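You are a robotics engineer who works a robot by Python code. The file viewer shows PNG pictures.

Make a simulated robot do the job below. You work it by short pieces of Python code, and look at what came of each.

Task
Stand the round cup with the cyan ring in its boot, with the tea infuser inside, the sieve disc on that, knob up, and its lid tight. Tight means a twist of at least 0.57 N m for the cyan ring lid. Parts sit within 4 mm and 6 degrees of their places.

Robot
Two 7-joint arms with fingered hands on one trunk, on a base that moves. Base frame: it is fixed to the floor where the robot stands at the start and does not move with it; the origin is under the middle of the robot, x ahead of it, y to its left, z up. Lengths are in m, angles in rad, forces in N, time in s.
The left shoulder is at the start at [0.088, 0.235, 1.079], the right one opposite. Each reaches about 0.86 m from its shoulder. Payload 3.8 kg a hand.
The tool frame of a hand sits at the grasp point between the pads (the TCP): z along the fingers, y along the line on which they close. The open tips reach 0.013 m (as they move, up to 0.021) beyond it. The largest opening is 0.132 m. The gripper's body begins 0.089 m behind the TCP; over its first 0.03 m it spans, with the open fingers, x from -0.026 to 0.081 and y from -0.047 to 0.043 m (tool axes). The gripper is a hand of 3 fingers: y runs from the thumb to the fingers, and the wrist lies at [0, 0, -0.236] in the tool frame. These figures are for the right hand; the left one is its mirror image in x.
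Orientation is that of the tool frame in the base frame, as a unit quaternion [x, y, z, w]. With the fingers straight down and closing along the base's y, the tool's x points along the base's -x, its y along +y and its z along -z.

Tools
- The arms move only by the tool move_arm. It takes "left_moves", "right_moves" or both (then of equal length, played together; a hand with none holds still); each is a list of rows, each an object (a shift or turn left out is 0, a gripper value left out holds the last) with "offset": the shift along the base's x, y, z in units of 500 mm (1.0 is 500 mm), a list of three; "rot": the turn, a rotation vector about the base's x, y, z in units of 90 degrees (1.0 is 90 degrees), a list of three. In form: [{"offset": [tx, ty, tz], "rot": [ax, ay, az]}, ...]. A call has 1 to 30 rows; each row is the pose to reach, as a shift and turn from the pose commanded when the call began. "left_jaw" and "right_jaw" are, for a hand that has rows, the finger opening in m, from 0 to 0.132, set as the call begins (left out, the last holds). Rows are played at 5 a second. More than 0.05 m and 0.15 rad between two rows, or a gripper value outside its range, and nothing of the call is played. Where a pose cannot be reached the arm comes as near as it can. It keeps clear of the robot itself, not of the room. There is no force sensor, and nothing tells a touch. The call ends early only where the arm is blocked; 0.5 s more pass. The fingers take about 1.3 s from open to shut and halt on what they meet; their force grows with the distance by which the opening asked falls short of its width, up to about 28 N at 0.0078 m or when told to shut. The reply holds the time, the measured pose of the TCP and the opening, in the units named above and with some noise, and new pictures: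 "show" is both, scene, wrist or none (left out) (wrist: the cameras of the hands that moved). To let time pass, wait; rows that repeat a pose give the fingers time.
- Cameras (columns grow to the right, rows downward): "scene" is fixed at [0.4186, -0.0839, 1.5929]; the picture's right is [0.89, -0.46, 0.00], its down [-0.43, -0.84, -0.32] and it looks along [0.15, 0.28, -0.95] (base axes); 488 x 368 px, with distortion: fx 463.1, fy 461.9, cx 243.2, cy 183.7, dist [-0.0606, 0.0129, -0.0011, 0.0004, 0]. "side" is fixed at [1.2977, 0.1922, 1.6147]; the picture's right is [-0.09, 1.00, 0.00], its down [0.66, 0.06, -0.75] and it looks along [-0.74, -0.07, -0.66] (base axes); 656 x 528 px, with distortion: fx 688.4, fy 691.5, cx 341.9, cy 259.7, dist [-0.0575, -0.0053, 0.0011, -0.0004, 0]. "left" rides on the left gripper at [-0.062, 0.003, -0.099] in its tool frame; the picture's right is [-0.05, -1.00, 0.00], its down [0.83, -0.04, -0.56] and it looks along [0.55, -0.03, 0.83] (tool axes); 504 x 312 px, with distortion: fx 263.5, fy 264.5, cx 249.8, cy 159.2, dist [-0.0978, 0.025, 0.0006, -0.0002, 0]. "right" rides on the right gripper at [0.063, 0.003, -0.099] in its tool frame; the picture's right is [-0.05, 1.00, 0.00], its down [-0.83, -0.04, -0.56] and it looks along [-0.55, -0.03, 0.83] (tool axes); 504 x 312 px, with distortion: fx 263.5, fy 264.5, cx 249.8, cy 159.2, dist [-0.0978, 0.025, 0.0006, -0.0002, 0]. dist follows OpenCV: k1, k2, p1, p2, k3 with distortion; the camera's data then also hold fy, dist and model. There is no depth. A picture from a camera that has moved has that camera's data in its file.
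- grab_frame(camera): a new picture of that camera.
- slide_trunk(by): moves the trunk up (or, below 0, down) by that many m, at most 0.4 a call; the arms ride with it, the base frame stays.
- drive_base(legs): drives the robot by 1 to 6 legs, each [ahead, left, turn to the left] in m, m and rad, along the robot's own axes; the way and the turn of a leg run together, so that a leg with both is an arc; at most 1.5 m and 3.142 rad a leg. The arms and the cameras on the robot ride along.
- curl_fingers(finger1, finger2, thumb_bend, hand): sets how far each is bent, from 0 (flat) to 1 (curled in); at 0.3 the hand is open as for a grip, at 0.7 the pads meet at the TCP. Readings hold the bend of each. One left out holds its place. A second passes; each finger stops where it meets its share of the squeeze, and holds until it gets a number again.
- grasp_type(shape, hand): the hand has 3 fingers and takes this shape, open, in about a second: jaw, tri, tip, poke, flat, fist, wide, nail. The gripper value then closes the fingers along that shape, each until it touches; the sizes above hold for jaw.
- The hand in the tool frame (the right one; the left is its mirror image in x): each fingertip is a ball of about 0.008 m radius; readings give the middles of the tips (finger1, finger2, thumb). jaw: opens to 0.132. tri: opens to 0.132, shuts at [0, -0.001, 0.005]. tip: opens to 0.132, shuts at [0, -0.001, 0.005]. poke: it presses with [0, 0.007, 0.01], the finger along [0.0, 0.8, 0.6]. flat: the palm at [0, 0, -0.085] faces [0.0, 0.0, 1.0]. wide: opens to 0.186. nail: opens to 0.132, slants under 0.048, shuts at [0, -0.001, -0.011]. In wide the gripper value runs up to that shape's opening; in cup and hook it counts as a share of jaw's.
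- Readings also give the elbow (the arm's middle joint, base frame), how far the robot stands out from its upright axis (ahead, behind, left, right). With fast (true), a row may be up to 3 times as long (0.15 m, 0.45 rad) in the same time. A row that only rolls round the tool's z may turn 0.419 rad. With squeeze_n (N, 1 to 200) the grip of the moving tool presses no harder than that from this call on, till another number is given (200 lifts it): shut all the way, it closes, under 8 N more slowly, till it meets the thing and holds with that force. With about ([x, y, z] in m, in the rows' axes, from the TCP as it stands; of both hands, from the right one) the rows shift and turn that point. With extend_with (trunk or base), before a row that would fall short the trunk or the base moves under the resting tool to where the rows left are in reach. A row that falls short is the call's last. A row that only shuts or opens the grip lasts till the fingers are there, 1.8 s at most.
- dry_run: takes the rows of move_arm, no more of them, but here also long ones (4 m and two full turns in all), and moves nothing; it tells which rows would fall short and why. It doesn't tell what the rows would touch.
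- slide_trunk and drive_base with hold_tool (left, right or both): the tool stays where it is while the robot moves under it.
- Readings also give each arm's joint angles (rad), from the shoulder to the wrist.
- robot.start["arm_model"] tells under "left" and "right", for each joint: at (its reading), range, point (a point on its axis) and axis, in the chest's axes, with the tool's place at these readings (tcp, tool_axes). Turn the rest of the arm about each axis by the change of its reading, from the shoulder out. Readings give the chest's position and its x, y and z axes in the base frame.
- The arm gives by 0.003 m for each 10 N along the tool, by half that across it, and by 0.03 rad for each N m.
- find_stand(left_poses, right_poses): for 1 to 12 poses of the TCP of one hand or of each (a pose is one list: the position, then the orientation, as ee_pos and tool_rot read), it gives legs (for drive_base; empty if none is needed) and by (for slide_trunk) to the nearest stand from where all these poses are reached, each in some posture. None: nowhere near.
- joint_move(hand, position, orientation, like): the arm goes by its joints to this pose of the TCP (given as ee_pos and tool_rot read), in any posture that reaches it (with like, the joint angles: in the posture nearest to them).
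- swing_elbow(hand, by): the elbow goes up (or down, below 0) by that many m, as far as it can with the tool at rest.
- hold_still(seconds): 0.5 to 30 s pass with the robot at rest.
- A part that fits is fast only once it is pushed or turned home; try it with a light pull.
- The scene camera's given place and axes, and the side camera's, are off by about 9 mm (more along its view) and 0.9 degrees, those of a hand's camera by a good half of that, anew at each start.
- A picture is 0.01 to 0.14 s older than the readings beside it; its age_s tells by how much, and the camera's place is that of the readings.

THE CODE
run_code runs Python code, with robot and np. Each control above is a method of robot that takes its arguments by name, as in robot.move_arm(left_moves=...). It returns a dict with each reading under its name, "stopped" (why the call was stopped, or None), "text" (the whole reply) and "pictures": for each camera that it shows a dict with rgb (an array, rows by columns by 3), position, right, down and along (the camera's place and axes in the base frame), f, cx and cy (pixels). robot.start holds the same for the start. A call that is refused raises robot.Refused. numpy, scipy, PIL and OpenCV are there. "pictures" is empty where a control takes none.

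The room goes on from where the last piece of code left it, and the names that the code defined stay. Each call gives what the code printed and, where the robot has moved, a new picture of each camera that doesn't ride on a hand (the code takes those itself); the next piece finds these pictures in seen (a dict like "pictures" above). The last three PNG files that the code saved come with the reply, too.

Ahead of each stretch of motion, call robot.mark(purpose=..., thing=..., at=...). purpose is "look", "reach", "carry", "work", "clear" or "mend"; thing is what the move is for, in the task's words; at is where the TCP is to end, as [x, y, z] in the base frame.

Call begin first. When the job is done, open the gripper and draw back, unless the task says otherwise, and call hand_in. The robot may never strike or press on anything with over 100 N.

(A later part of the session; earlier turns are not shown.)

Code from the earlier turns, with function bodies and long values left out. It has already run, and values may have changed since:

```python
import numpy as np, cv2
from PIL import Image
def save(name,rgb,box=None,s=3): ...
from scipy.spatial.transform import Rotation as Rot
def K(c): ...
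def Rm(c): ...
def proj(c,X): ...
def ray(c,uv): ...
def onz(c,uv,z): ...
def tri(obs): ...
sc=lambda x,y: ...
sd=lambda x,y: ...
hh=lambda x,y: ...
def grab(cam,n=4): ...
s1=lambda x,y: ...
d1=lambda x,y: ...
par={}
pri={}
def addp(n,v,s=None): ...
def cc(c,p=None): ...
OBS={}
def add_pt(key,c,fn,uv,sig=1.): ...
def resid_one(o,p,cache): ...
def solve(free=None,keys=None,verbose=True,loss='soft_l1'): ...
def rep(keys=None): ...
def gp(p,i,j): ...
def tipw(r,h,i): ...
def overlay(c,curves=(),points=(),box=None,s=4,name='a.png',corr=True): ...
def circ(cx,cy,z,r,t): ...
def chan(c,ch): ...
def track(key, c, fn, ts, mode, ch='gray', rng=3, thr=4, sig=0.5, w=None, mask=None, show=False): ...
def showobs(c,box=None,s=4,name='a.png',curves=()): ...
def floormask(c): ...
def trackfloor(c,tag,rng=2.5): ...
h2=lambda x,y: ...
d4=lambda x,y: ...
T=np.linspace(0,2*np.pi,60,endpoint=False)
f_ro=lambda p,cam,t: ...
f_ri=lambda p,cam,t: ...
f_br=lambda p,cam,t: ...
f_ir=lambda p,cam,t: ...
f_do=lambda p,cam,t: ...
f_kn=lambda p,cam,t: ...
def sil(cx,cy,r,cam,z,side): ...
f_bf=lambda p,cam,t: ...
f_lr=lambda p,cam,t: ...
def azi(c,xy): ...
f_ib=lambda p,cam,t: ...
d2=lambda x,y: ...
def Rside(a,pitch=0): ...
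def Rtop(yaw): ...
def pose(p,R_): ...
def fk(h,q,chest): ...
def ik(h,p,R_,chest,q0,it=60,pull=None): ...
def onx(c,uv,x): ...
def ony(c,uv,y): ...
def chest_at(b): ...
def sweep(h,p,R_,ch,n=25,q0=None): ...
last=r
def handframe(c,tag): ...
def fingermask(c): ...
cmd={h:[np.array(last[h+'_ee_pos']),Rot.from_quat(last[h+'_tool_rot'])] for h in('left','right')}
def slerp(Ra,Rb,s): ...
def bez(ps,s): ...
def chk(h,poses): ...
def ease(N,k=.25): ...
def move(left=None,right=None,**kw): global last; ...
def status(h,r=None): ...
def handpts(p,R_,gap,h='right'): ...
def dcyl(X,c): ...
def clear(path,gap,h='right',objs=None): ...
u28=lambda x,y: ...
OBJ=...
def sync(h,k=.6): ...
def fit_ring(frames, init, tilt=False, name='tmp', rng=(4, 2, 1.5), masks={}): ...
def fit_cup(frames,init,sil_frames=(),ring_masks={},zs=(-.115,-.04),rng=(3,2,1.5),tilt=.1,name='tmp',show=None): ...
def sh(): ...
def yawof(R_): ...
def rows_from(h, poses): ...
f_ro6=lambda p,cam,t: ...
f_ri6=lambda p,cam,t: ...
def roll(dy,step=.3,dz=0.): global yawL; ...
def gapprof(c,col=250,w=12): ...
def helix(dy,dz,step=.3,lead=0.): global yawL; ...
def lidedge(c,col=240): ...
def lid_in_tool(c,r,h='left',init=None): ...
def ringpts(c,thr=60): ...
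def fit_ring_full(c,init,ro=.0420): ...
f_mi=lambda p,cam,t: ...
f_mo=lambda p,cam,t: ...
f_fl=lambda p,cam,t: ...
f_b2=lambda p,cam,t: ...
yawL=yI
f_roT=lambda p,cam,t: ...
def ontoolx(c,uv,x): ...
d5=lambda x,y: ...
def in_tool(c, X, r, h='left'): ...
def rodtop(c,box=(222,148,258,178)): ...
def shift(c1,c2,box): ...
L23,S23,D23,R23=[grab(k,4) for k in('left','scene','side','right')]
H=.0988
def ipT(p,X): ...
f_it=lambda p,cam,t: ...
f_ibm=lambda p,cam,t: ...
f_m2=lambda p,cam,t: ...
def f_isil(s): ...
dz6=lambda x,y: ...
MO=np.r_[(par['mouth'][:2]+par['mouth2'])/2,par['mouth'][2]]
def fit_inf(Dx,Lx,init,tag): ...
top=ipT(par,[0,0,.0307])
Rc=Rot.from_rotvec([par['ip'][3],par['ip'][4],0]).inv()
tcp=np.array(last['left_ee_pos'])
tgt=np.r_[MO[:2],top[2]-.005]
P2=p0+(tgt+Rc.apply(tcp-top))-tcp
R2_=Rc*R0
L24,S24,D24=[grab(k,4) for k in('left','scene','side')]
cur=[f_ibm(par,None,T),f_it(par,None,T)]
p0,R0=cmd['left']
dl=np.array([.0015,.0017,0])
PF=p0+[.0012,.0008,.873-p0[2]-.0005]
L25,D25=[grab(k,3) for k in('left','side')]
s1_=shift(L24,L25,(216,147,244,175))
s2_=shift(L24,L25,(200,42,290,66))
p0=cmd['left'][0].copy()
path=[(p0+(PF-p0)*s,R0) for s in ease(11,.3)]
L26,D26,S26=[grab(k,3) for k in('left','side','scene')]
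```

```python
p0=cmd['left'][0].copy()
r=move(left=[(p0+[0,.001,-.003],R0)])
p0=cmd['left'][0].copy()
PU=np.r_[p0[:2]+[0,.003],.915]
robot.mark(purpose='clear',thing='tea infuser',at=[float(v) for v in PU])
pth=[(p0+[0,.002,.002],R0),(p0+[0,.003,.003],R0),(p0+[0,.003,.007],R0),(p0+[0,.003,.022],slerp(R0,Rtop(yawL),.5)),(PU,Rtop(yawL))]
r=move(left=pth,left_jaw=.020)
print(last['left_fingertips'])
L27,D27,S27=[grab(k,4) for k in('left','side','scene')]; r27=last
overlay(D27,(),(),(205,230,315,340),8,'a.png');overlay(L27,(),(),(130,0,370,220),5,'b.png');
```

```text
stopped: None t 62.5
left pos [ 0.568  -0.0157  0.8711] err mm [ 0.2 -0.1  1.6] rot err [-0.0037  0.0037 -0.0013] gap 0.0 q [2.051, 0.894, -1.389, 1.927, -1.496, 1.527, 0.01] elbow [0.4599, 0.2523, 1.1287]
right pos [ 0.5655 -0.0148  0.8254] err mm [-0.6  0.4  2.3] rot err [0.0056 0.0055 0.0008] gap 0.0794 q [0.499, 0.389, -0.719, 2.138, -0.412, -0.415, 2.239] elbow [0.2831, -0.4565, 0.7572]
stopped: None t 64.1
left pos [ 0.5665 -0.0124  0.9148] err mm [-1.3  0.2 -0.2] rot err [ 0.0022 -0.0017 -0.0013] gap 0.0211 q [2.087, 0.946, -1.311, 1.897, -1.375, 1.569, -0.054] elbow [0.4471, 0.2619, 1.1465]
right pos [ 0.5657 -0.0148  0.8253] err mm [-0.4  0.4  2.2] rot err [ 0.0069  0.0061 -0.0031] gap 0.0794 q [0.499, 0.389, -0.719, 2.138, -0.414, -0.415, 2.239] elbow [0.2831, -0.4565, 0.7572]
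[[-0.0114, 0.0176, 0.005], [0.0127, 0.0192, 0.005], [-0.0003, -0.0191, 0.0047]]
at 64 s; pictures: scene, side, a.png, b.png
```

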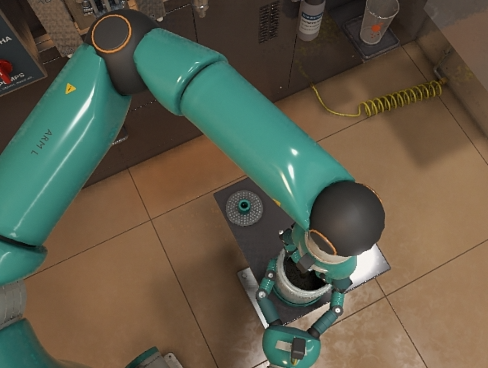

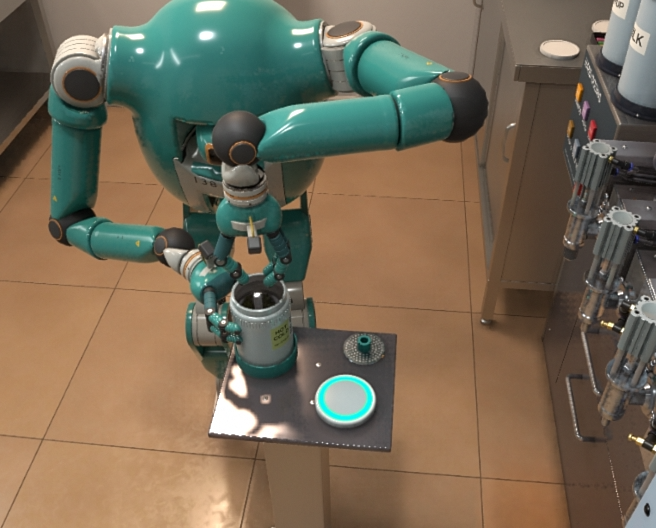

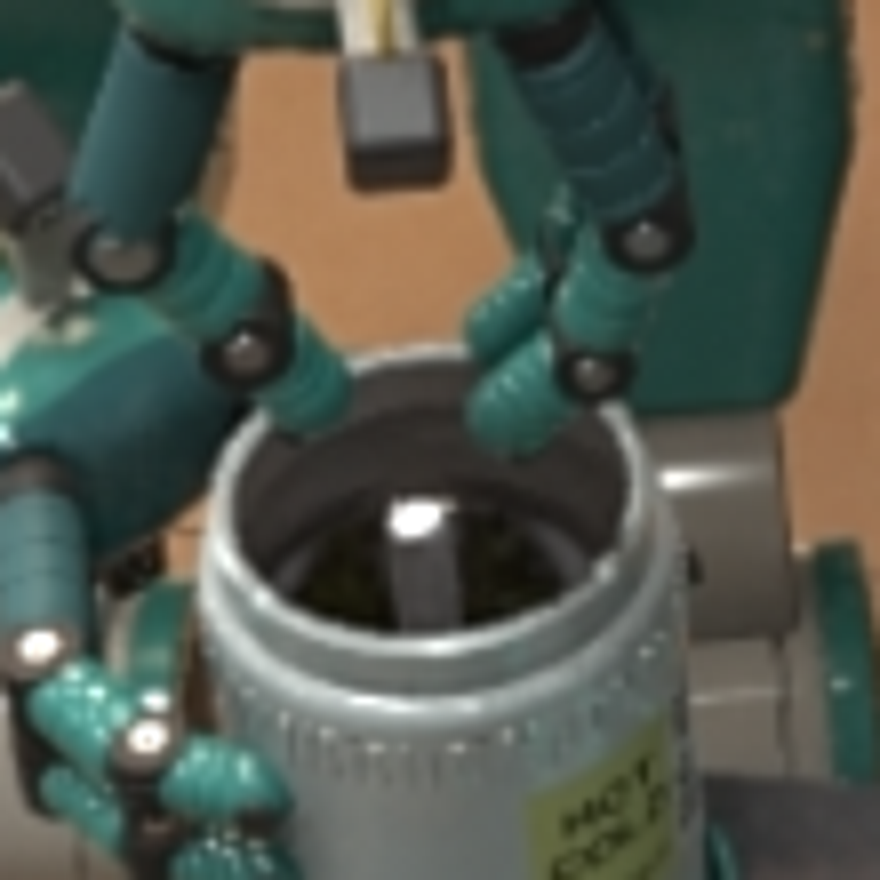

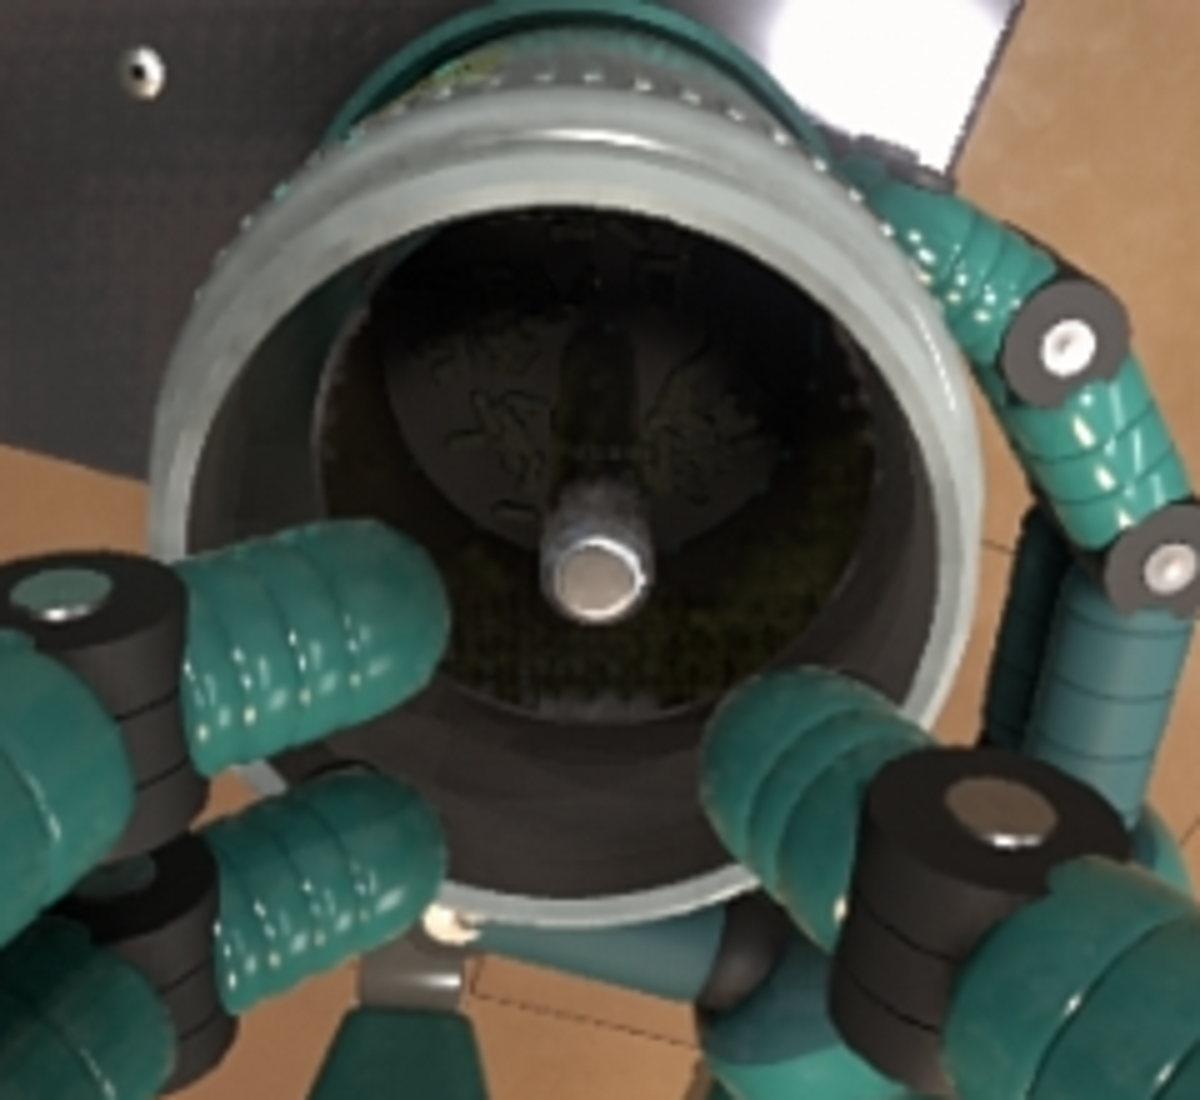

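```python
for k in('inf','rod'): OBJ.pop(k,None)
OBJ['lid']=[*par['lidT'][:2],.048,.750]; OBJ['disc']=[*par['disc'],.036,.757]; OBJ['rthumb']=[.515,.012,.025,.84]
sync('left',.4)
p0,R0=cmd['left']; p0=p0.copy(); yD=1.6
PA=np.r_[par['disc'],.783]
path=[(bez([p0,p0+[0,.04,.012],[.54,.16,.93],PA+[0,0,.06],PA],s),Rtop(yawL+(yD-yawL)*s)) for s in ease(13,.25)]
print(chk('left',path),clear(path,.036,'left'))
ch=(np.array(last['chest position']),last['chest axes'])
q,e,m,el=ik('left',np.r_[par['disc'],.755],Rtop(yD),ch,last['left_joint angles']); print(np.round(q,2),el)
robot.mark(purpose='reach',thing='sieve disc',at=[float(v) for v in PA])
r=move(left=path,left_jaw=.036); yawL=yD
print(last['left_fingertips'])
L28,D28,S28=[grab(k,5) for k in('left','side','scene')]; r28=last; handframe(L28,'left28')
cur=[f_do(par,None,T),f_kn(par,None,T[::2])]
overlay(L28,cur,[(tipw(last,'left',i),.008) for i in range(3)],None,2.8,'a.png');overlay(S28,[f_mi(par,None,T)],(),(260,220,360,320),9,'b.png');
```

```text
(13, np.float64(0.025739816837190874), 0.12020547945205502) {'cup': np.float64(0.0191), 'boot': np.float64(0.0958), 'disc': np.float64(0.0105), 'lid': np.float64(0.0414), 'rthumb': np.float64(0.0615)}
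[ 1.73  1.32 -1.5   2.04 -1.66  1.24  1.01] [0.3590535  0.36867255 1.09010513]
stopped: None t 67.1
left pos [0.5404 0.1522 0.7837] err mm [0.7 0.5 0.7] rot err [-0.0043  0.0014 -0.0037] gap 0.0366 q [1.799, 1.349, -1.492, 2.054, -1.597, 1.278, 0.993] elbow [0.3562, 0.3678, 1.1056]
right pos [ 0.5657 -0.0148  0.8253] err mm [-0.4  0.4  2.2] rot err [ 0.0069  0.0061 -0.0005] gap 0.0794 q [0.503, 0.391, -0.721, 2.138, -0.415, -0.419, 2.243] elbow [0.2846, -0.4563, 0.7578]
[[-0.0119, 0.0255, 0.0042], [0.0128, 0.0259, 0.0045], [0.0003, -0.0267, 0.0041]]
at 67 s; pictures: scene, side, a.png, b.png
```

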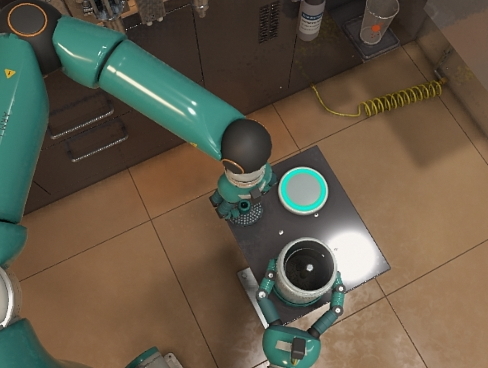

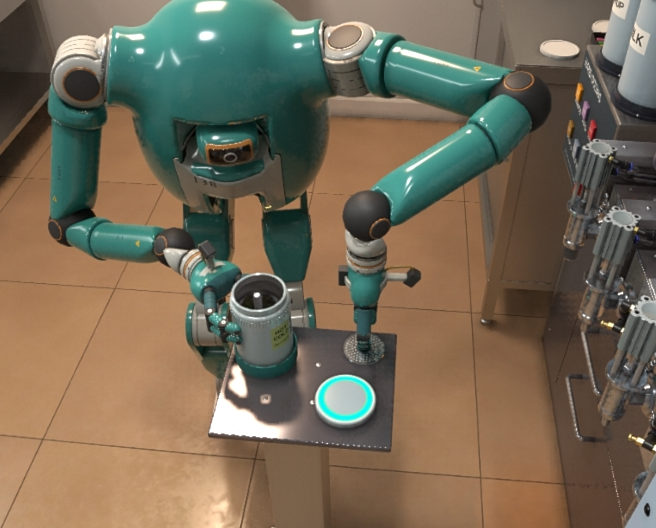

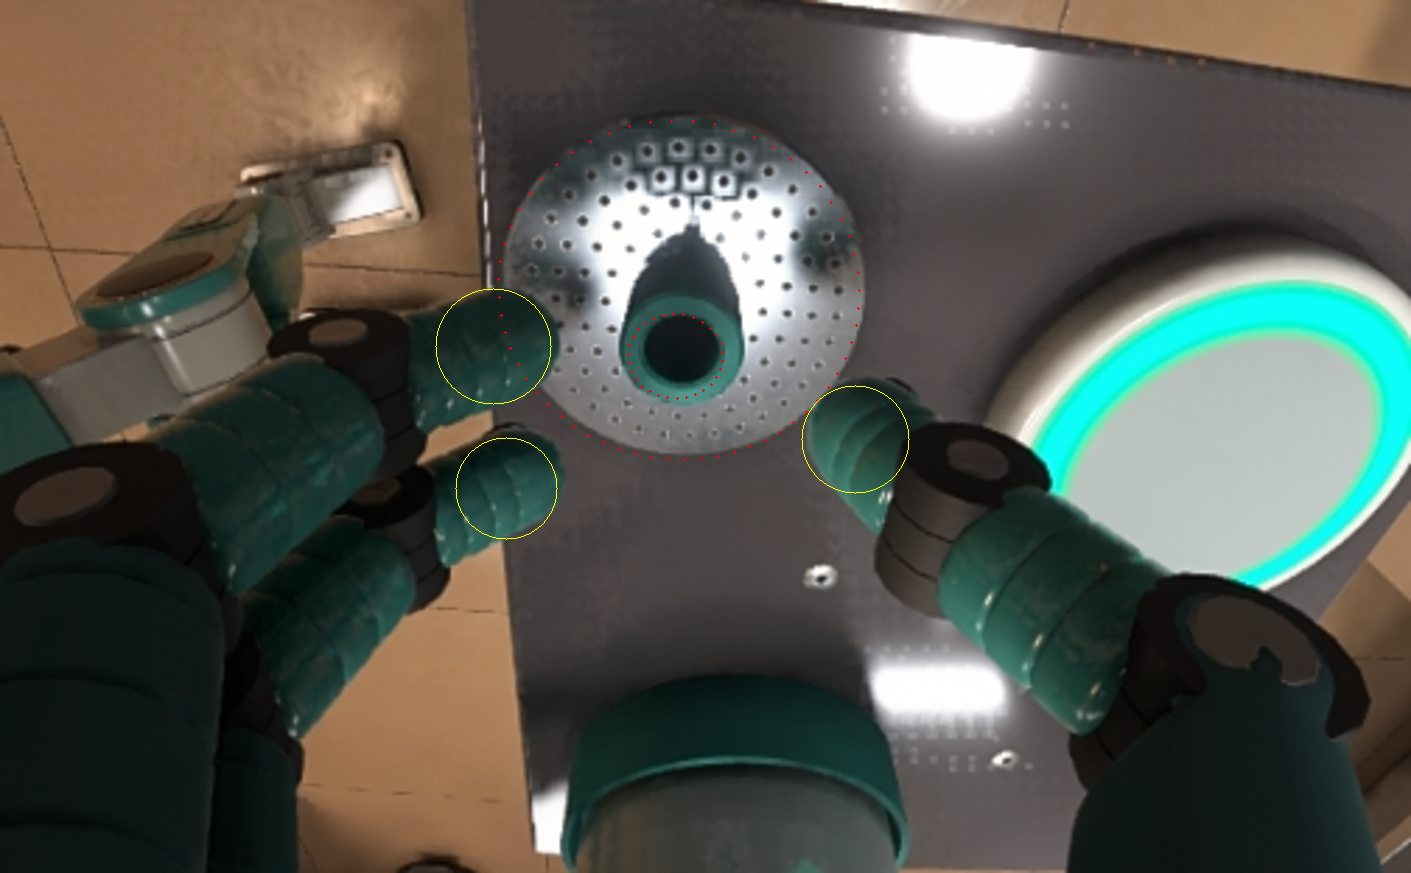

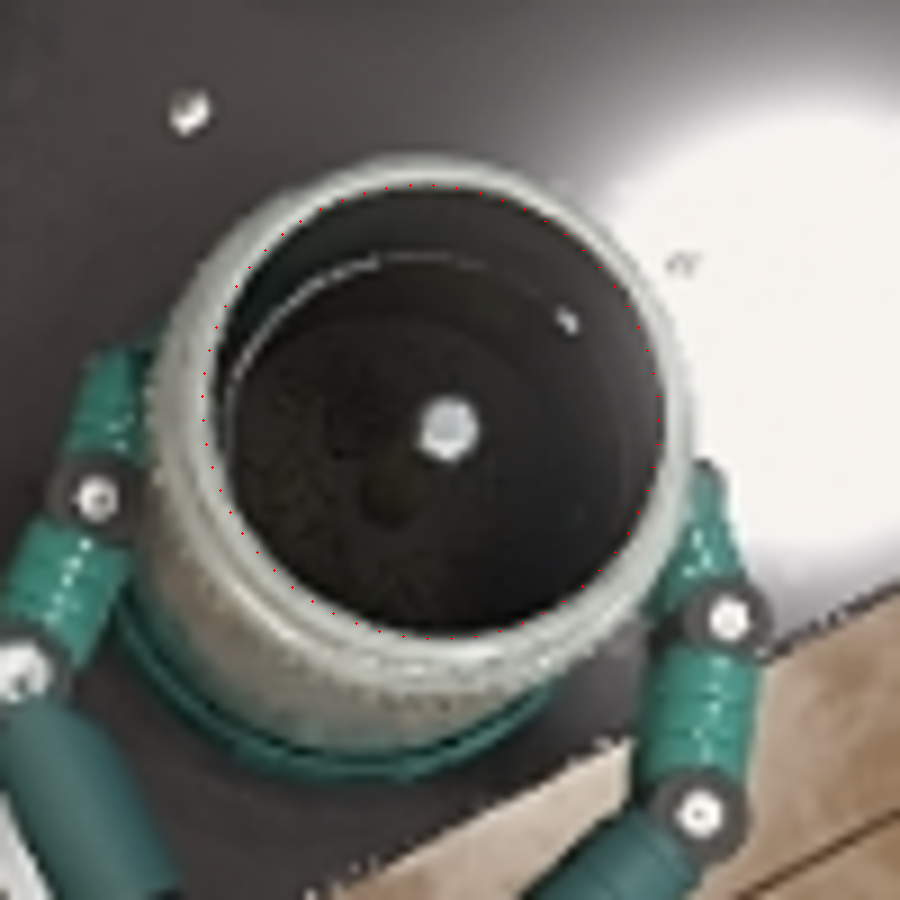

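```python
for k in [k for k in OBS if k[0]=='ip' or 'left23' in k or 'left24' in k]: OBS.pop(k)
for k in('ip','n_left23','n_left24','mouth2','floor','infr','lidr','infb','tab','inft','n_right3'): par.pop(k,None); pri.pop(k,None)
handframe(L27,'left27')
addp('m3',[.5663,-.0105],.01); addp('rod3',[.568,-.0135,.873],.02); addp('knobd',[.0108,.0068],.01)
f_m3=lambda p,cam,t:circ(*p['m3'],p['mouth'][2],p['mouth'][3],t)
f_ko=lambda p,cam,t:circ(*p['disc'],p['discd'][2],p['knobd'][0],t); f_ki=lambda p,cam,t:circ(*p['disc'],p['discd'][2],p['knobd'][1],t)
add_pt(('r3','L27'),L27,lambda p:p['rod3'],(130+597/5-.5,579/5-.5),.5)
add_pt(('r3','S28'),S28,lambda p:p['rod3'],(260+448/9-.5,220+429/9-.5),.3)
add_pt(('r3','D27'),D27,lambda p:p['rod3'],(205+417/8-.5,230+519/8-.5),.6)
add_pt(('p','screw','left28'),L28,lambda p:p['pt_screw'],u28(820,577),.7)
for it,rg in enumerate((4,2,1.5)):
    trackfloor(L27,'left27',2); trackfloor(L28,'left28',2)
    track(('m3','left27'),L27,f_m3,T,'up','gray',rng=rg,thr=10,mask=lambda u:u[1]<105 or (u[0]>222 and u[0]<275) or (u[0]>305 and u[1]<140))
    for k,c in(('S28',S28),('D28',D28)): track(('m3',k),c,f_m3,T,'up','gray',rng=min(rg,2),thr=10)
    track(('do','left28'),L28,f_do,T,'down','gray',rng=rg,thr=6,mask=lambda u:(u[0]>200 or u[1]<100) and u[1]>55)
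    track(('ki','left28'),L28,f_ki,T[::2],'up','green',rng=rg,thr=6)
    aL=azi(L28,par['disc'])
    track(('ko','left28'),L28,f_ko,aL+np.pi+np.linspace(-1.4,1.4,16),'up','red',rng=rg,thr=6)
    track(('roT','left28'),L28,f_roT,T,'up','red',rng=rg,thr=15,mask=lambda u:u[1]<160)
    solve(verbose=False)
for k in('cam_left','n_left27','n_left28','m3','mouth','rod3','disc','discd','knobd','lidT'): print(k,np.round(par[k],4))
rep([k for k in OBS if 'left27' in k or 'left28' in k or k[0] in('r3','m3')])
tk=in_tool(L28,np.r_[par['disc'],par['discd'][2]],r28); print('knob top in tool',tk)
showobs(L28,(160,30,330,180),7,'a.png');showobs(L27,(130,0,370,220),5,'b.png',[circ(*par['rod3'][:2],par['rod3'][2]-.0307,.0356,T)]);showobs(S28,(260,220,360,320),9,'c.png',[circ(*par['rod3'][:2],par['rod3'][2]-.0307,.0356,T)]);
```

```text
cam_left [-0.0008 -0.0004 -0.0052  0.0023 -0.0021  0.0132]
n_left27 [-0.0004  0.0004  0.0006  0.0002  0.0005  0.0004]
n_left28 [-0.0007 -0.0017 -0.0004 -0.0004  0.0005  0.0002]
m3 [ 0.5673 -0.0106]
mouth [ 0.5659 -0.0102  0.8805  0.0383  0.0428]
rod3 [ 0.5681 -0.014   0.8743]
disc [0.5398 0.152 ]
discd [0.7358 0.0354 0.7557 0.0082]
knobd [0.0109 0.0065]
lidT [0.6546 0.131  0.7482]
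('r3', 'L27') 2 mean 0.01 rms 0.03
('r3', 'S28') 2 mean -0.02 rms 0.02
('r3', 'D27') 2 mean -0.02 rms 0.16
('p', 'screw', 'left28') 2 mean 0.31 rms 0.40
('fx', 'left27', -2) 23 mean -0.04 rms 0.15
('fx', 'left27', -1) 8 mean 0.01 rms 0.09
('fx', 'left27', 0) 32 mean -0.03 rms 0.08
('fy', 'left27', -2) 17 mean -0.12 rms 0.14
('fy', 'left27', -1) 31 mean 0.06 rms 0.11
('fy', 'left27', 1) 7 mean 0.17 rms 0.21
('fx', 'left28', -1) 8 mean -0.06 rms 0.12
('fy', 'left28', -2) 8 mean -0.02 rms 0.20
('fy', 'left28', -1) 4 mean 0.16 rms 0.26
('fy', 'left28', 0) 15 mean -0.02 rms 0.12
('m3', 'left27') 39 mean -0.00 rms 0.11
('m3', 'S28') 60 mean -0.02 rms 0.11
('m3', 'D28') 60 mean 0.15 rms 0.18
('do', 'left28') 39 mean -0.05 rms 0.49
('ki', 'left28') 30 mean -0.01 rms 0.19
('ko', 'left28') 16 mean -0.01 rms 0.21
('roT', 'left28') 20 mean -0.05 rms 0.22
knob top in tool [-0.00055597  0.00002441  0.02818731]
at 67 s; pictures: a.png, b.png, c.png
```

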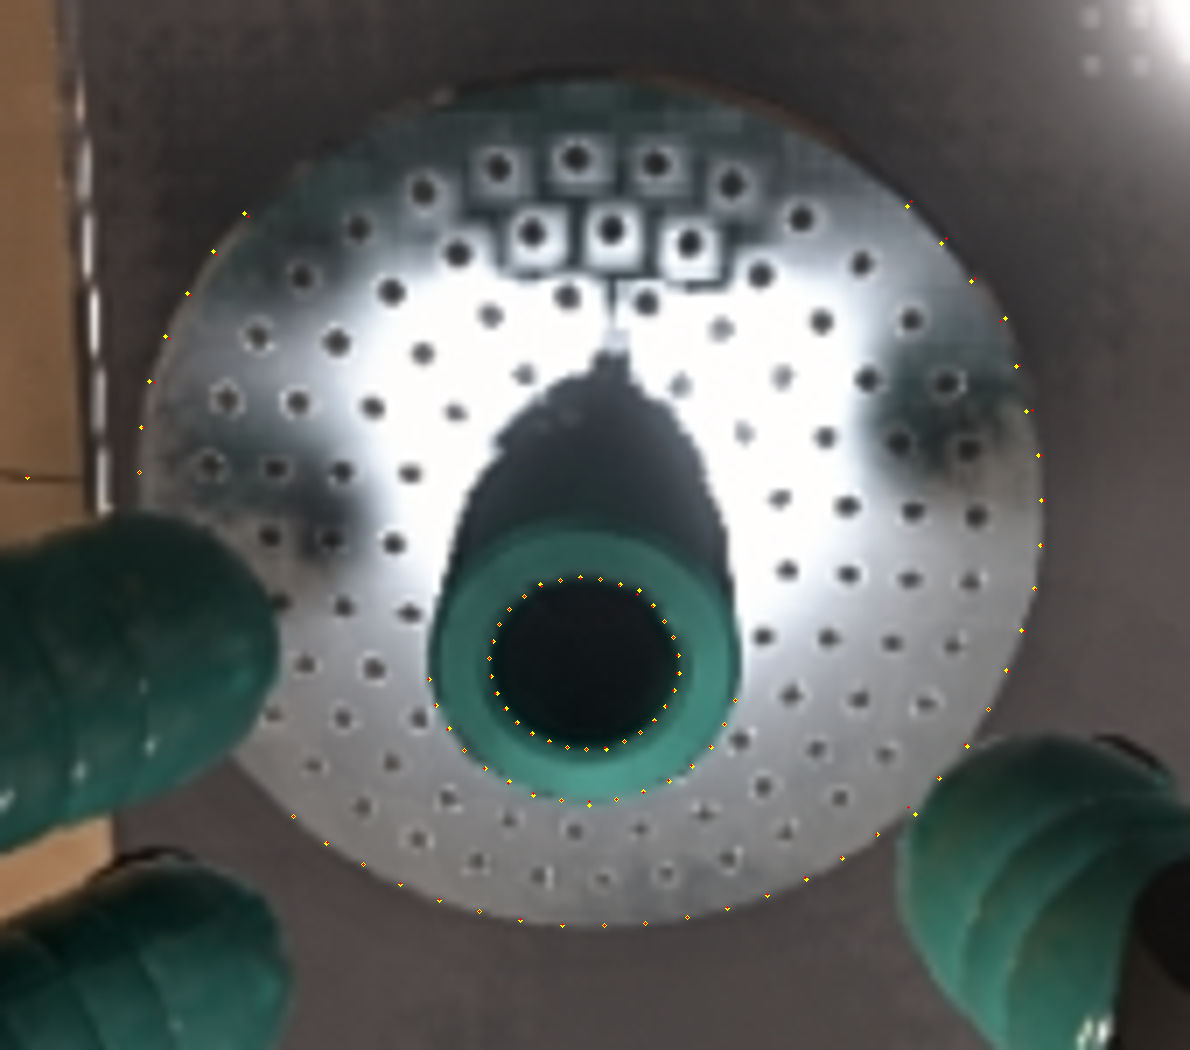

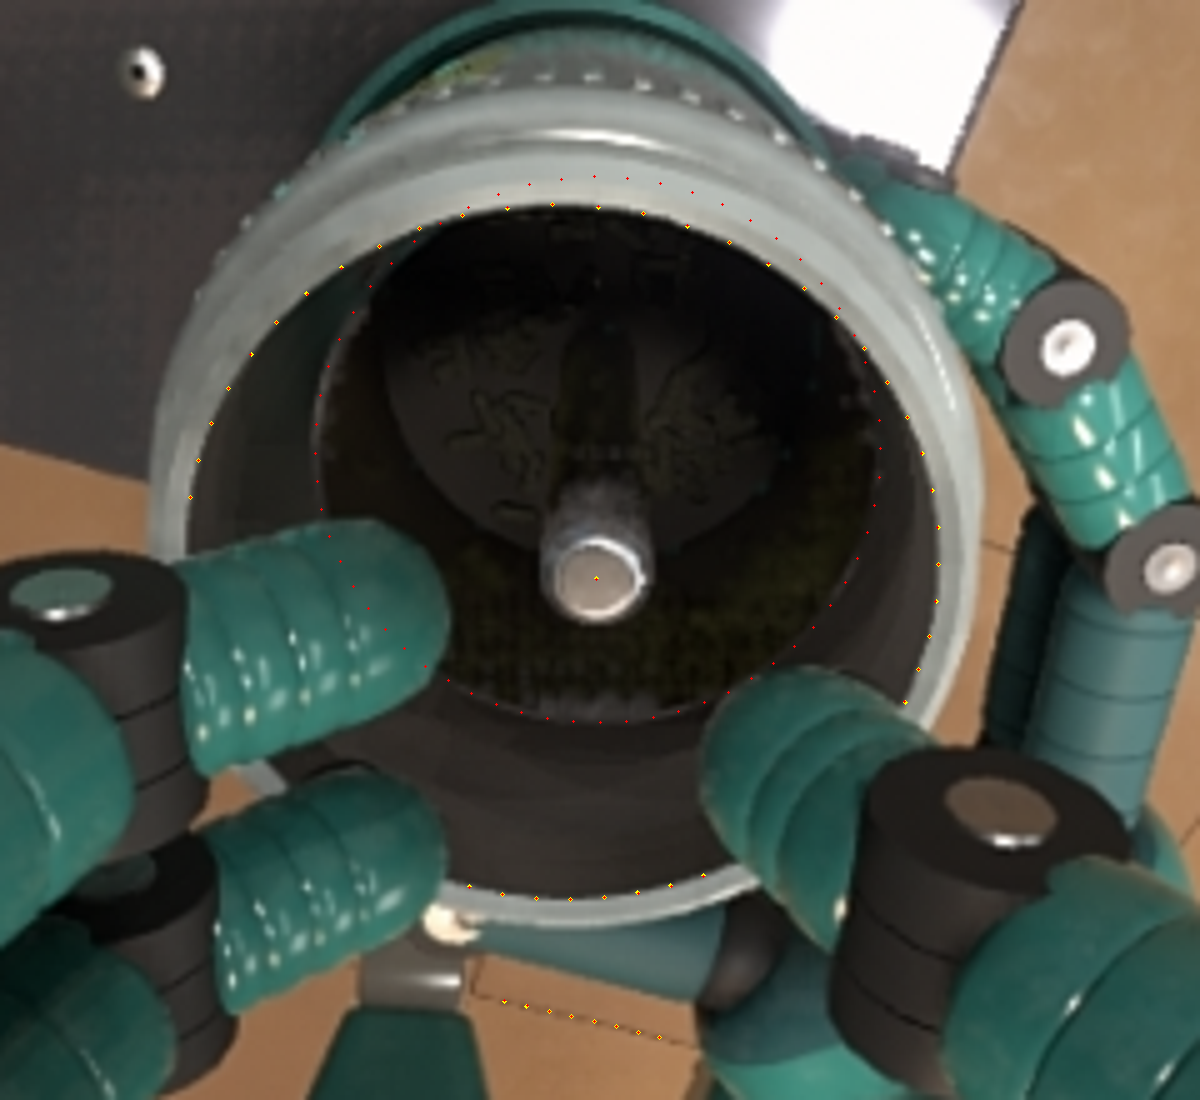

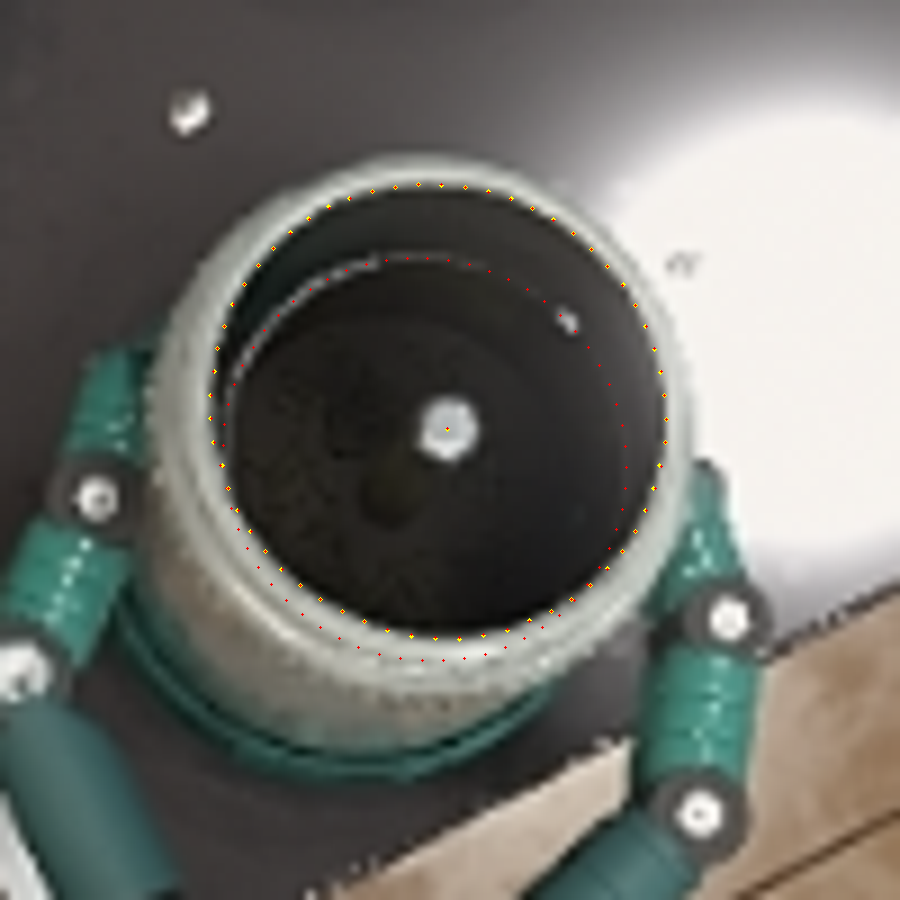

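```python
sync('left',.4)
p0,R0=cmd['left']; p0=p0.copy(); R0=Rtop(yawL)
ROD=par['rod3'].copy(); M3=par['m3'].copy()
PG=ROD-R0.apply([0,.003,-.0008]); PA=np.r_[PG[:2],.897]; print(PG)
path=[(bez([p0,p0+[0,0,.07],[.54,.15,.94],PA+[0,.03,.03],PA],s),R0) for s in ease(11,.25)]
print(chk('left',path),clear(path,.03,'left'))
robot.mark(purpose='mend',thing='tea infuser',at=[float(v) for v in PG])
r=move(left=path,left_jaw=.014,squeeze_n=12)
L29=grab('left',5); r29=last; handframe(L29,'left29')
def anchor(c,tag,rod_uv=None):
    # ties this frame to the cup's mouth
    for rg in(5,2.5,1.5):
        trackfloor(c,tag,2)
        track(('m3',tag),c,f_m3,T,'up','gray',rng=rg,thr=10,mask=lambda u:not(chan(c,'teal')[int(u[1])-3:int(u[1])+4,int(u[0])-3:int(u[0])+4].max()>22))
        solve(['n_'+tag],[k for k in OBS if tag in k],verbose=False)
    print(np.round(par['n_'+tag],4)); rep([('m3',tag)])
anchor(L29,'left29')
print('rod in tool',in_tool(L29,ROD,r29))
showobs(L29,(110,0,390,240),4.5,'a.png',[circ(*ROD,.005,T),circ(*ROD[:2],ROD[2]-.0307,.0356,T)]);
```

```text
[ 0.57106019 -0.01390084  0.87348091]
(11, np.float64(0.0299330415518104), 0.0023334241959101134) {'cup': np.float64(-0.0005), 'boot': np.float64(0.0977), 'disc': np.float64(0.0237), 'lid': np.float64(0.0515), 'rthumb': np.float64(0.0426)}
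stopped: None t 69.7
left pos [ 0.5708 -0.014   0.8976] err mm [-0.3 -0.1  0.6] rot err [ 0.0015 -0.0042  0.0047] gap 0.0128 q [2.105, 0.937, -1.381, 1.894, -1.388, 1.511, 1.297] elbow [0.4527, 0.259, 1.1451]
right pos [ 0.5657 -0.0148  0.8253] err mm [-0.4  0.4  2.2] rot err [0.0056 0.0055 0.0008] gap 0.0794 q [0.503, 0.391, -0.719, 2.142, -0.41, -0.421, 2.236] elbow [0.2859, -0.4596, 0.7566]
[-0.0002 -0.0006  0.0008  0.0009  0.0005  0.0013]
('m3', 'left29') 36 mean -0.13 rms 0.18
rod in tool [-0.00119413  0.00375772  0.02247565]
at 70 s; pictures: scene, side, a.png
```

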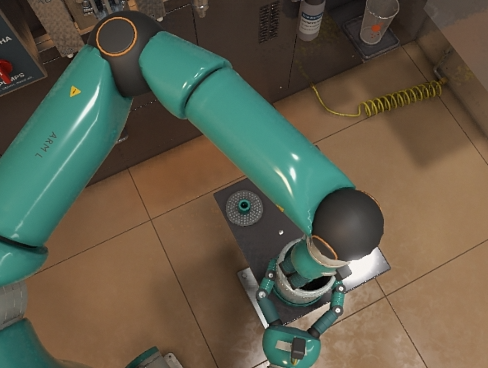

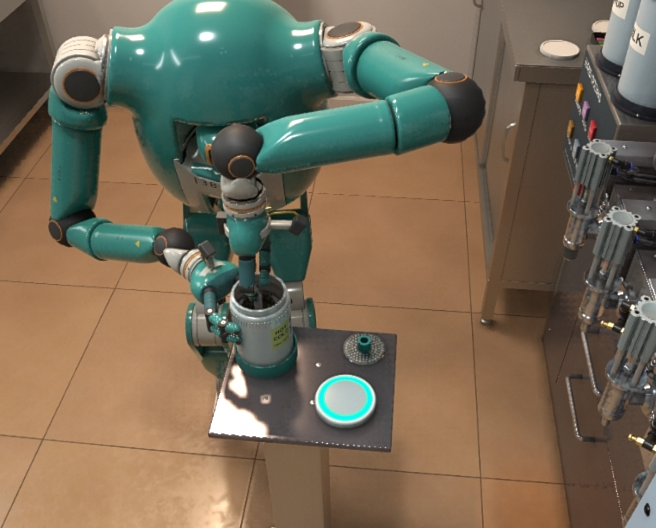

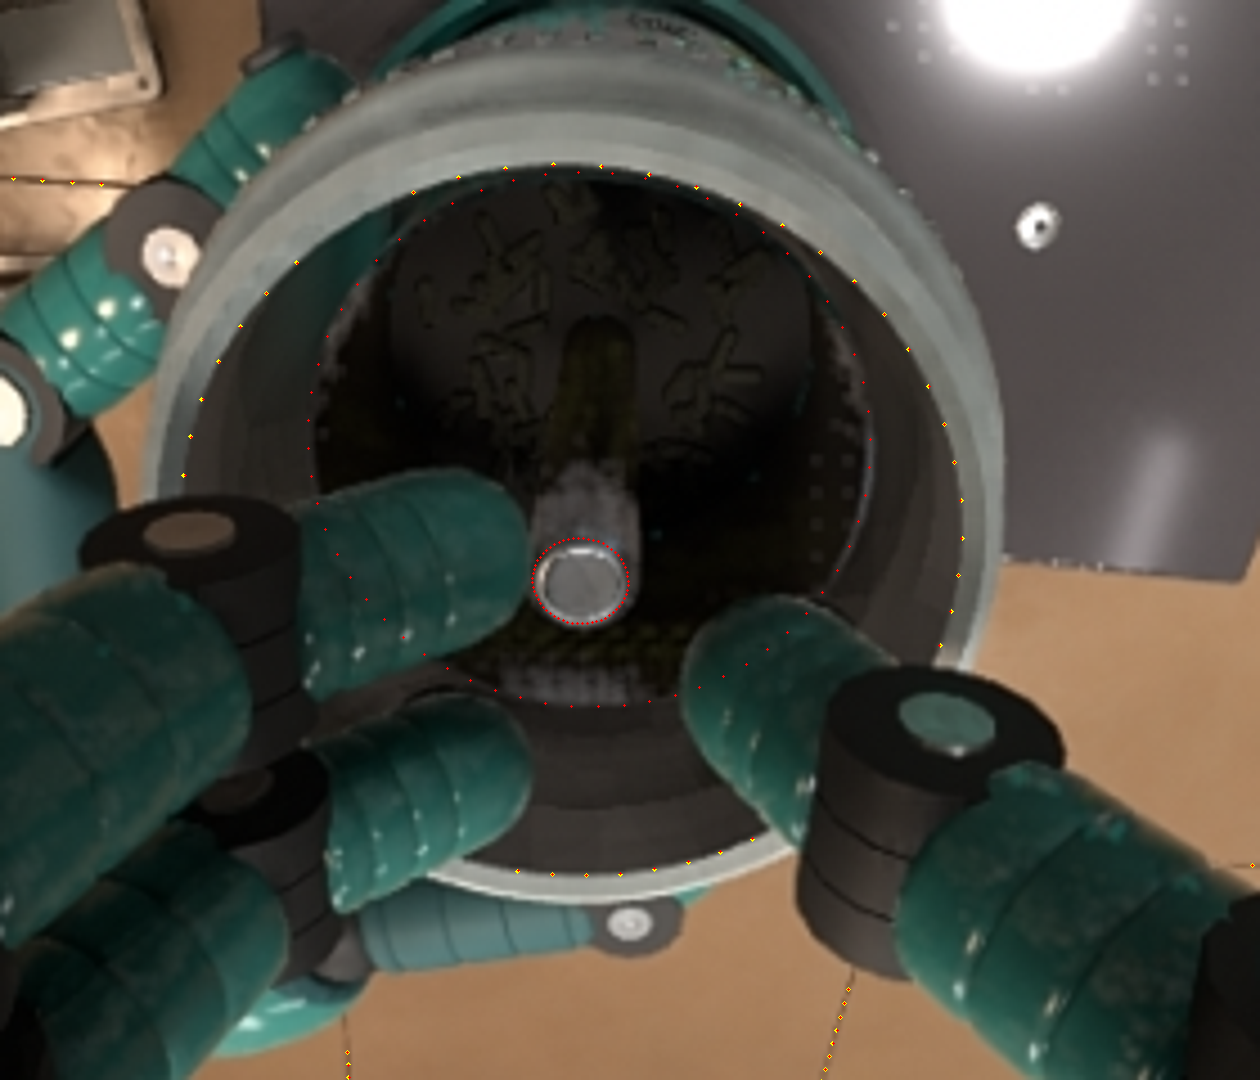

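```python
tr=in_tool(L29,ROD,r29)
p0=cmd['left'][0].copy(); PG=p0+R0.apply(tr-[0,.004,-.0014]); print(PG)
robot.mark(purpose='mend',thing='tea infuser',at=[float(v) for v in PG])
r=move(left=[(p0+(PG-p0)*np.array([min(1,2*s),min(1,2*s),s]),R0) for s in ease(3,.3)])
L30=grab('left',8); r30=last; handframe(L30,'left30'); anchor(L30,'left30'); print('rod in tool',in_tool(L30,ROD,r30))
r=move(left=[(PG,R0)],left_jaw=.001,squeeze_n=12)
dxy=np.r_[M3-ROD[:2],0]
r=move(left=[(PG+[0,0,.003],R0),(PG+dxy*.6+[0,0,.004],R0),(PG+dxy+[0,0,.004],R0)])
print(last['left_fingertips'])
L31=grab('left',8); r31=last; handframe(L31,'left31'); anchor(L31,'left31')
def bright(c,box,s,g=.55):
    im=(np.clip(c['img']/255,0,1)**g*255).astype(np.uint8); d=dict(c); d['rgb']=im; return overlay(d,(),(),box,s,None)
Image.fromarray(np.hstack([bright(L30,(150,20,340,200),4),bright(L31,(150,20,340,200),4)])).save('a.png')
```

```text
[ 0.5712675  -0.01270015  0.87312435]
stopped: None t 70.6
left pos [ 0.5717 -0.0135  0.8739] err mm [ 0.4 -0.8  0.8] rot err [ 0.     -0.0028  0.0019] gap 0.0125 q [2.063, 0.93, -1.401, 1.902, -1.435, 1.478, 1.3] elbow [0.4533, 0.2642, 1.1353]
right pos [ 0.5657 -0.0148  0.8253] err mm [-0.4  0.4  2.2] rot err [0.0056 0.0055 0.0008] gap 0.0794 q [0.503, 0.391, -0.719, 2.142, -0.41, -0.421, 2.236] elbow [0.2859, -0.4596, 0.7566]
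[ 0.0007 -0.0004 -0.0007 -0.      0.0004  0.0002]
('m3', 'left30') 37 mean -0.04 rms 0.21
rod in tool [ 0.00001677  0.00358739 -0.00034415]
stopped: None t 71.5
left pos [ 0.5714 -0.0136  0.8739] err mm [ 0.1 -0.9  0.8] rot err [ 0.     -0.0028  0.0019] gap 0.0 q [2.063, 0.93, -1.401, 1.904, -1.433, 1.478, 1.3] elbow [0.4533, 0.2642, 1.1353]
right pos [ 0.5657 -0.0148  0.8253] err mm [-0.4  0.4  2.2] rot err [0.0062 0.0042 0.0014] gap 0.0794 q [0.503, 0.391, -0.719, 2.142, -0.41, -0.421, 2.238] elbow [0.2859, -0.4596, 0.7566]
stopped: None t 72.5
left pos [ 0.5726 -0.0085  0.8773] err mm [2.1 0.8 0.2] rot err [ 0.     -0.0028  0.0019] gap 0.0 q [2.065, 0.942, -1.396, 1.908, -1.428, 1.482, 1.293] elbow [0.4509, 0.2662, 1.1357]
right pos [ 0.5657 -0.0147  0.8253] err mm [-0.4  0.5  2.2] rot err [ 0.0076  0.008  -0.0024] gap 0.0794 q [0.503, 0.391, -0.721, 2.142, -0.408, -0.421, 2.236] elbow [0.2859, -0.4596, 0.7566]
[[-0.0119, 0.0053, 0.0038], [0.012, 0.0101, 0.0048], [-0.0002, -0.0069, 0.0034]]
[ 0.0021  0.0021  0.0001 -0.0008 -0.0005  0.0003]
('m3', 'left31') 35 mean -0.05 rms 0.14
at 73 s; pictures: scene, side, a.png
```

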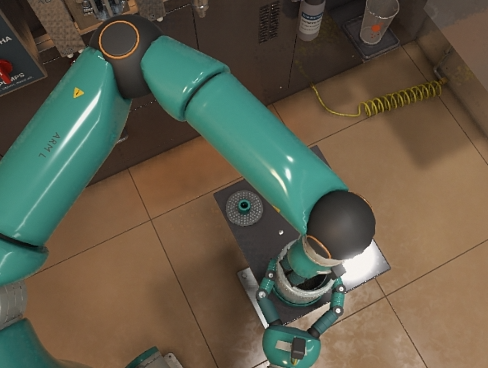

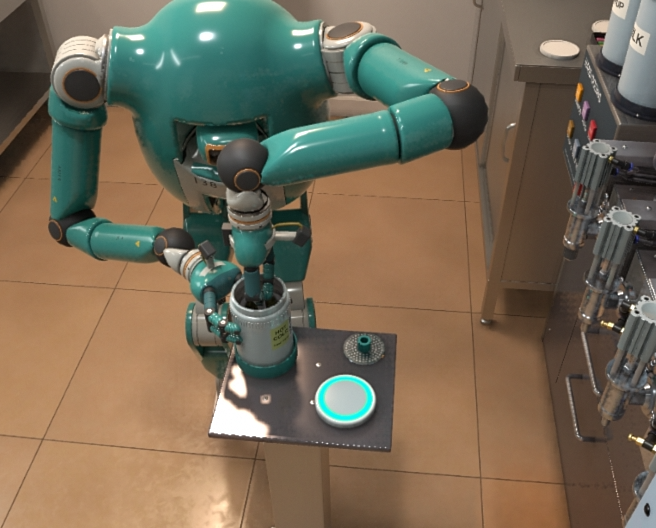

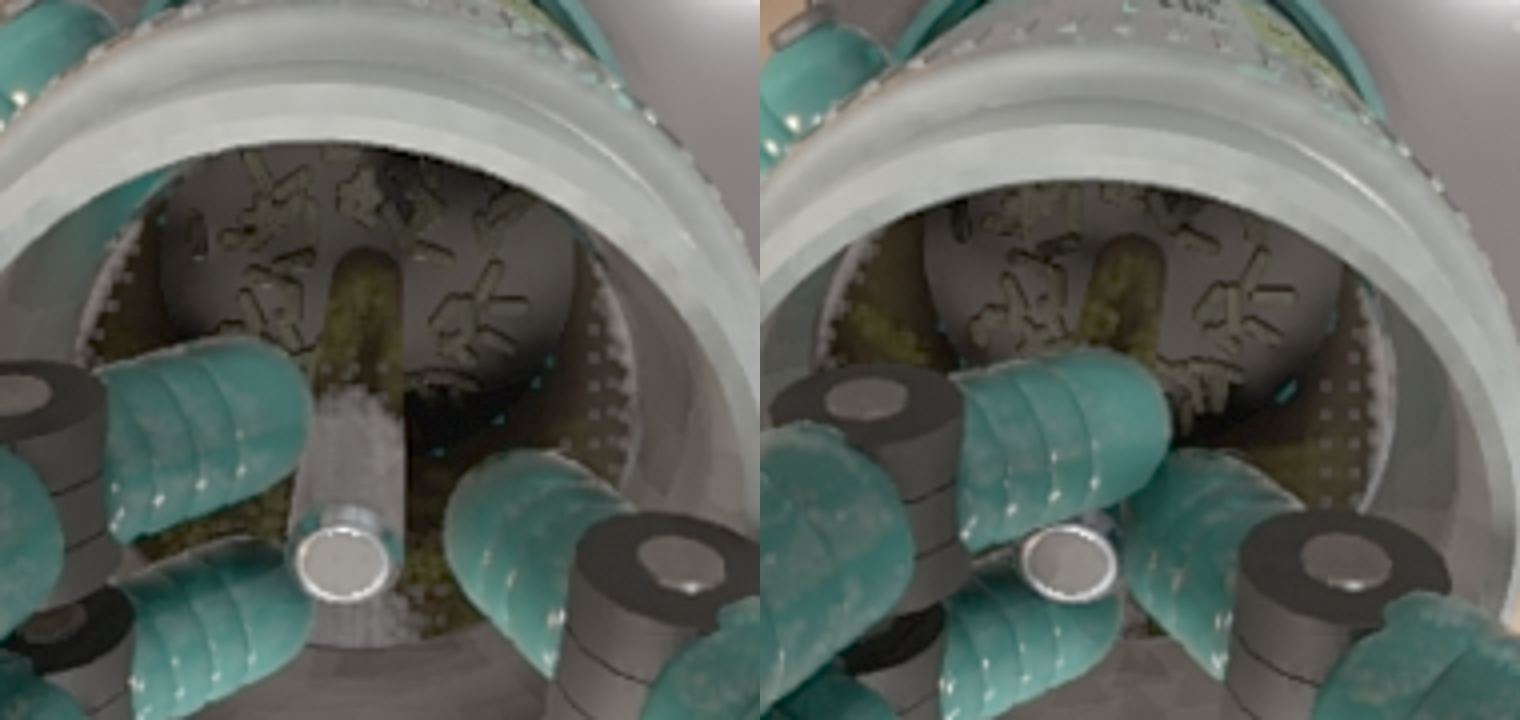

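```python
zs=np.linspace(.74,.85,221); c30=cc(L30); vdir=c30['position'][:2]-ROD[:2]; vdir/=np.linalg.norm(vdir)
uu=proj(c30,np.c_[np.tile(ROD[:2]+.0059*vdir,(len(zs),1)),zs]); ztea=zs[np.argmin(np.abs(uu[:,1]-(20+248/4-.5)))]; print('z tea',ztea)
def g2(c): d=dict(c); d['img']=np.clip(c['img']/255,0,1)**.55*255; return d
def tea_shift(ca,cb,lift):
    out=[]
    for box in((256,82,286,108),(205,68,232,102)):
        s=shift(g2(ca),g2(cb),box); u=np.array([(box[0]+box[2]-1)/2,(box[1]+box[3]-1)/2])
        d=onz(cc(cb),u+s[:2],ztea+lift)-onz(cc(ca),u,ztea); print(s,np.round(d*1e3,1)); out.append(d)
    return np.mean(out,0)
b4=lambda x,y:(150+x/4-.5,20+y/4-.5)
t30=onz(cc(L30),b4(342,564),ROD[2]); print('rod top before',t30)
lift=.003
t31=onz(cc(L31),b4(1069-760,563),ROD[2]+lift); print('rod top now',t31)
dt=tea_shift(L30,L31,lift); dtop=t31-t30
dbase=dt+(dt-dtop)*(ztea-.7446)/(ROD[2]-ztea)
base=ROD[:2]+dbase[:2]; print('base',base,'off',(base-M3)*1e3,'top off',(ROD[:2]+dtop[:2]-M3)*1e3)
```

```text
z tea 0.7909999999999999
rod top before [ 0.5681305  -0.01431799  0.87428091]
rod top now [ 0.56443032 -0.01104663  0.87728091]
(np.float64(1.47), np.float64(-2.63), 0.63) [0.4 5.4 3. ]
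(np.float64(0.98), np.float64(-2.79), 0.38) [0.2 5.4 3. ]
base [ 0.57058336 -0.00744725] off [3.33096931 3.17956082] top off [-2.89110219 -0.09026257]
at 73 s; pictures: none, as the robot has not moved
```

```python
p0,R0=cmd['left']; p0=p0.copy()
R1_=Rot.from_rotvec([-.012,.016,0])*R0; P1=p0+[-.0012,-.0015,0]
r=move(left=[(P1,R1_)])
L32=grab('left',8); r32=last; handframe(L32,'left32'); anchor(L32,'left32')
sft=shift(L31,L32,(214,148,242,174)); print('rod',sft)
def base_est(c,uvtop,lift,ref=L31,reflift=.003,refd=None):
    out=[]
    for box in((256,80,288,106),(206,68,232,100)):
        s=shift(g2(ref),g2(c),box); u=np.array([(box[0]+box[2]-1)/2,(box[1]+box[3]-1)/2])
        d=onz(cc(c),u+s[:2],ztea+lift)-onz(cc(ref),u,ztea+reflift); print(s,np.round(d*1e3,1)); out.append(d)
    d=np.mean(out,0)+refd; dtp=onz(cc(c),uvtop,ROD[2]+lift)-t30
    db=d+(d-dtp)*(ztea-.7446)/(ROD[2]-ztea); print('base off',np.round((ROD[:2]+db[:2]-M3)*1e3,1),'top off',np.round((ROD[:2]+dtp[:2]-M3)*1e3,1)); return db
db=base_est(L32,np.array(b4(1069-760,563))+sft[:2],.003,refd=dt)
Image.fromarray(np.hstack([bright(L31,(150,20,340,200),4),bright(L32,(150,20,340,200),4)])).save('a.png')
```

```text
stopped: None t 73.0
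left pos [ 0.5708 -0.0116  0.8763] err mm [ 1.5 -0.8 -0.8] rot err [ 0.0005 -0.0048  0.0019] gap 0.0 q [2.059, 0.941, -1.391, 1.897, -1.414, 1.482, 1.285] elbow [0.4523, 0.2598, 1.1315]
right pos [ 0.5657 -0.0147  0.8253] err mm [-0.4  0.5  2.2] rot err [ 0.0056  0.0055 -0.0018] gap 0.0794 q [0.504, 0.391, -0.721, 2.142, -0.408, -0.421, 2.236] elbow [0.2859, -0.4596, 0.7566]
[ 0.0014  0.0011 -0.0009 -0.0009 -0.0009  0.0005]
('m3', 'left32') 27 mean -0.23 rms 0.81
rod (np.float64(-0.13), np.float64(0.02), 0.98)
(np.float64(0.96), np.float64(-0.01), 0.94) [-3.6 -3.5  0. ]
(np.float64(0.99), np.float64(-0.27), 0.86) [-3.4 -3.5  0. ]
base off [-0.5 -0.8] top off [-5.8 -2.7]
at 73 s; pictures: scene, side, a.png
```

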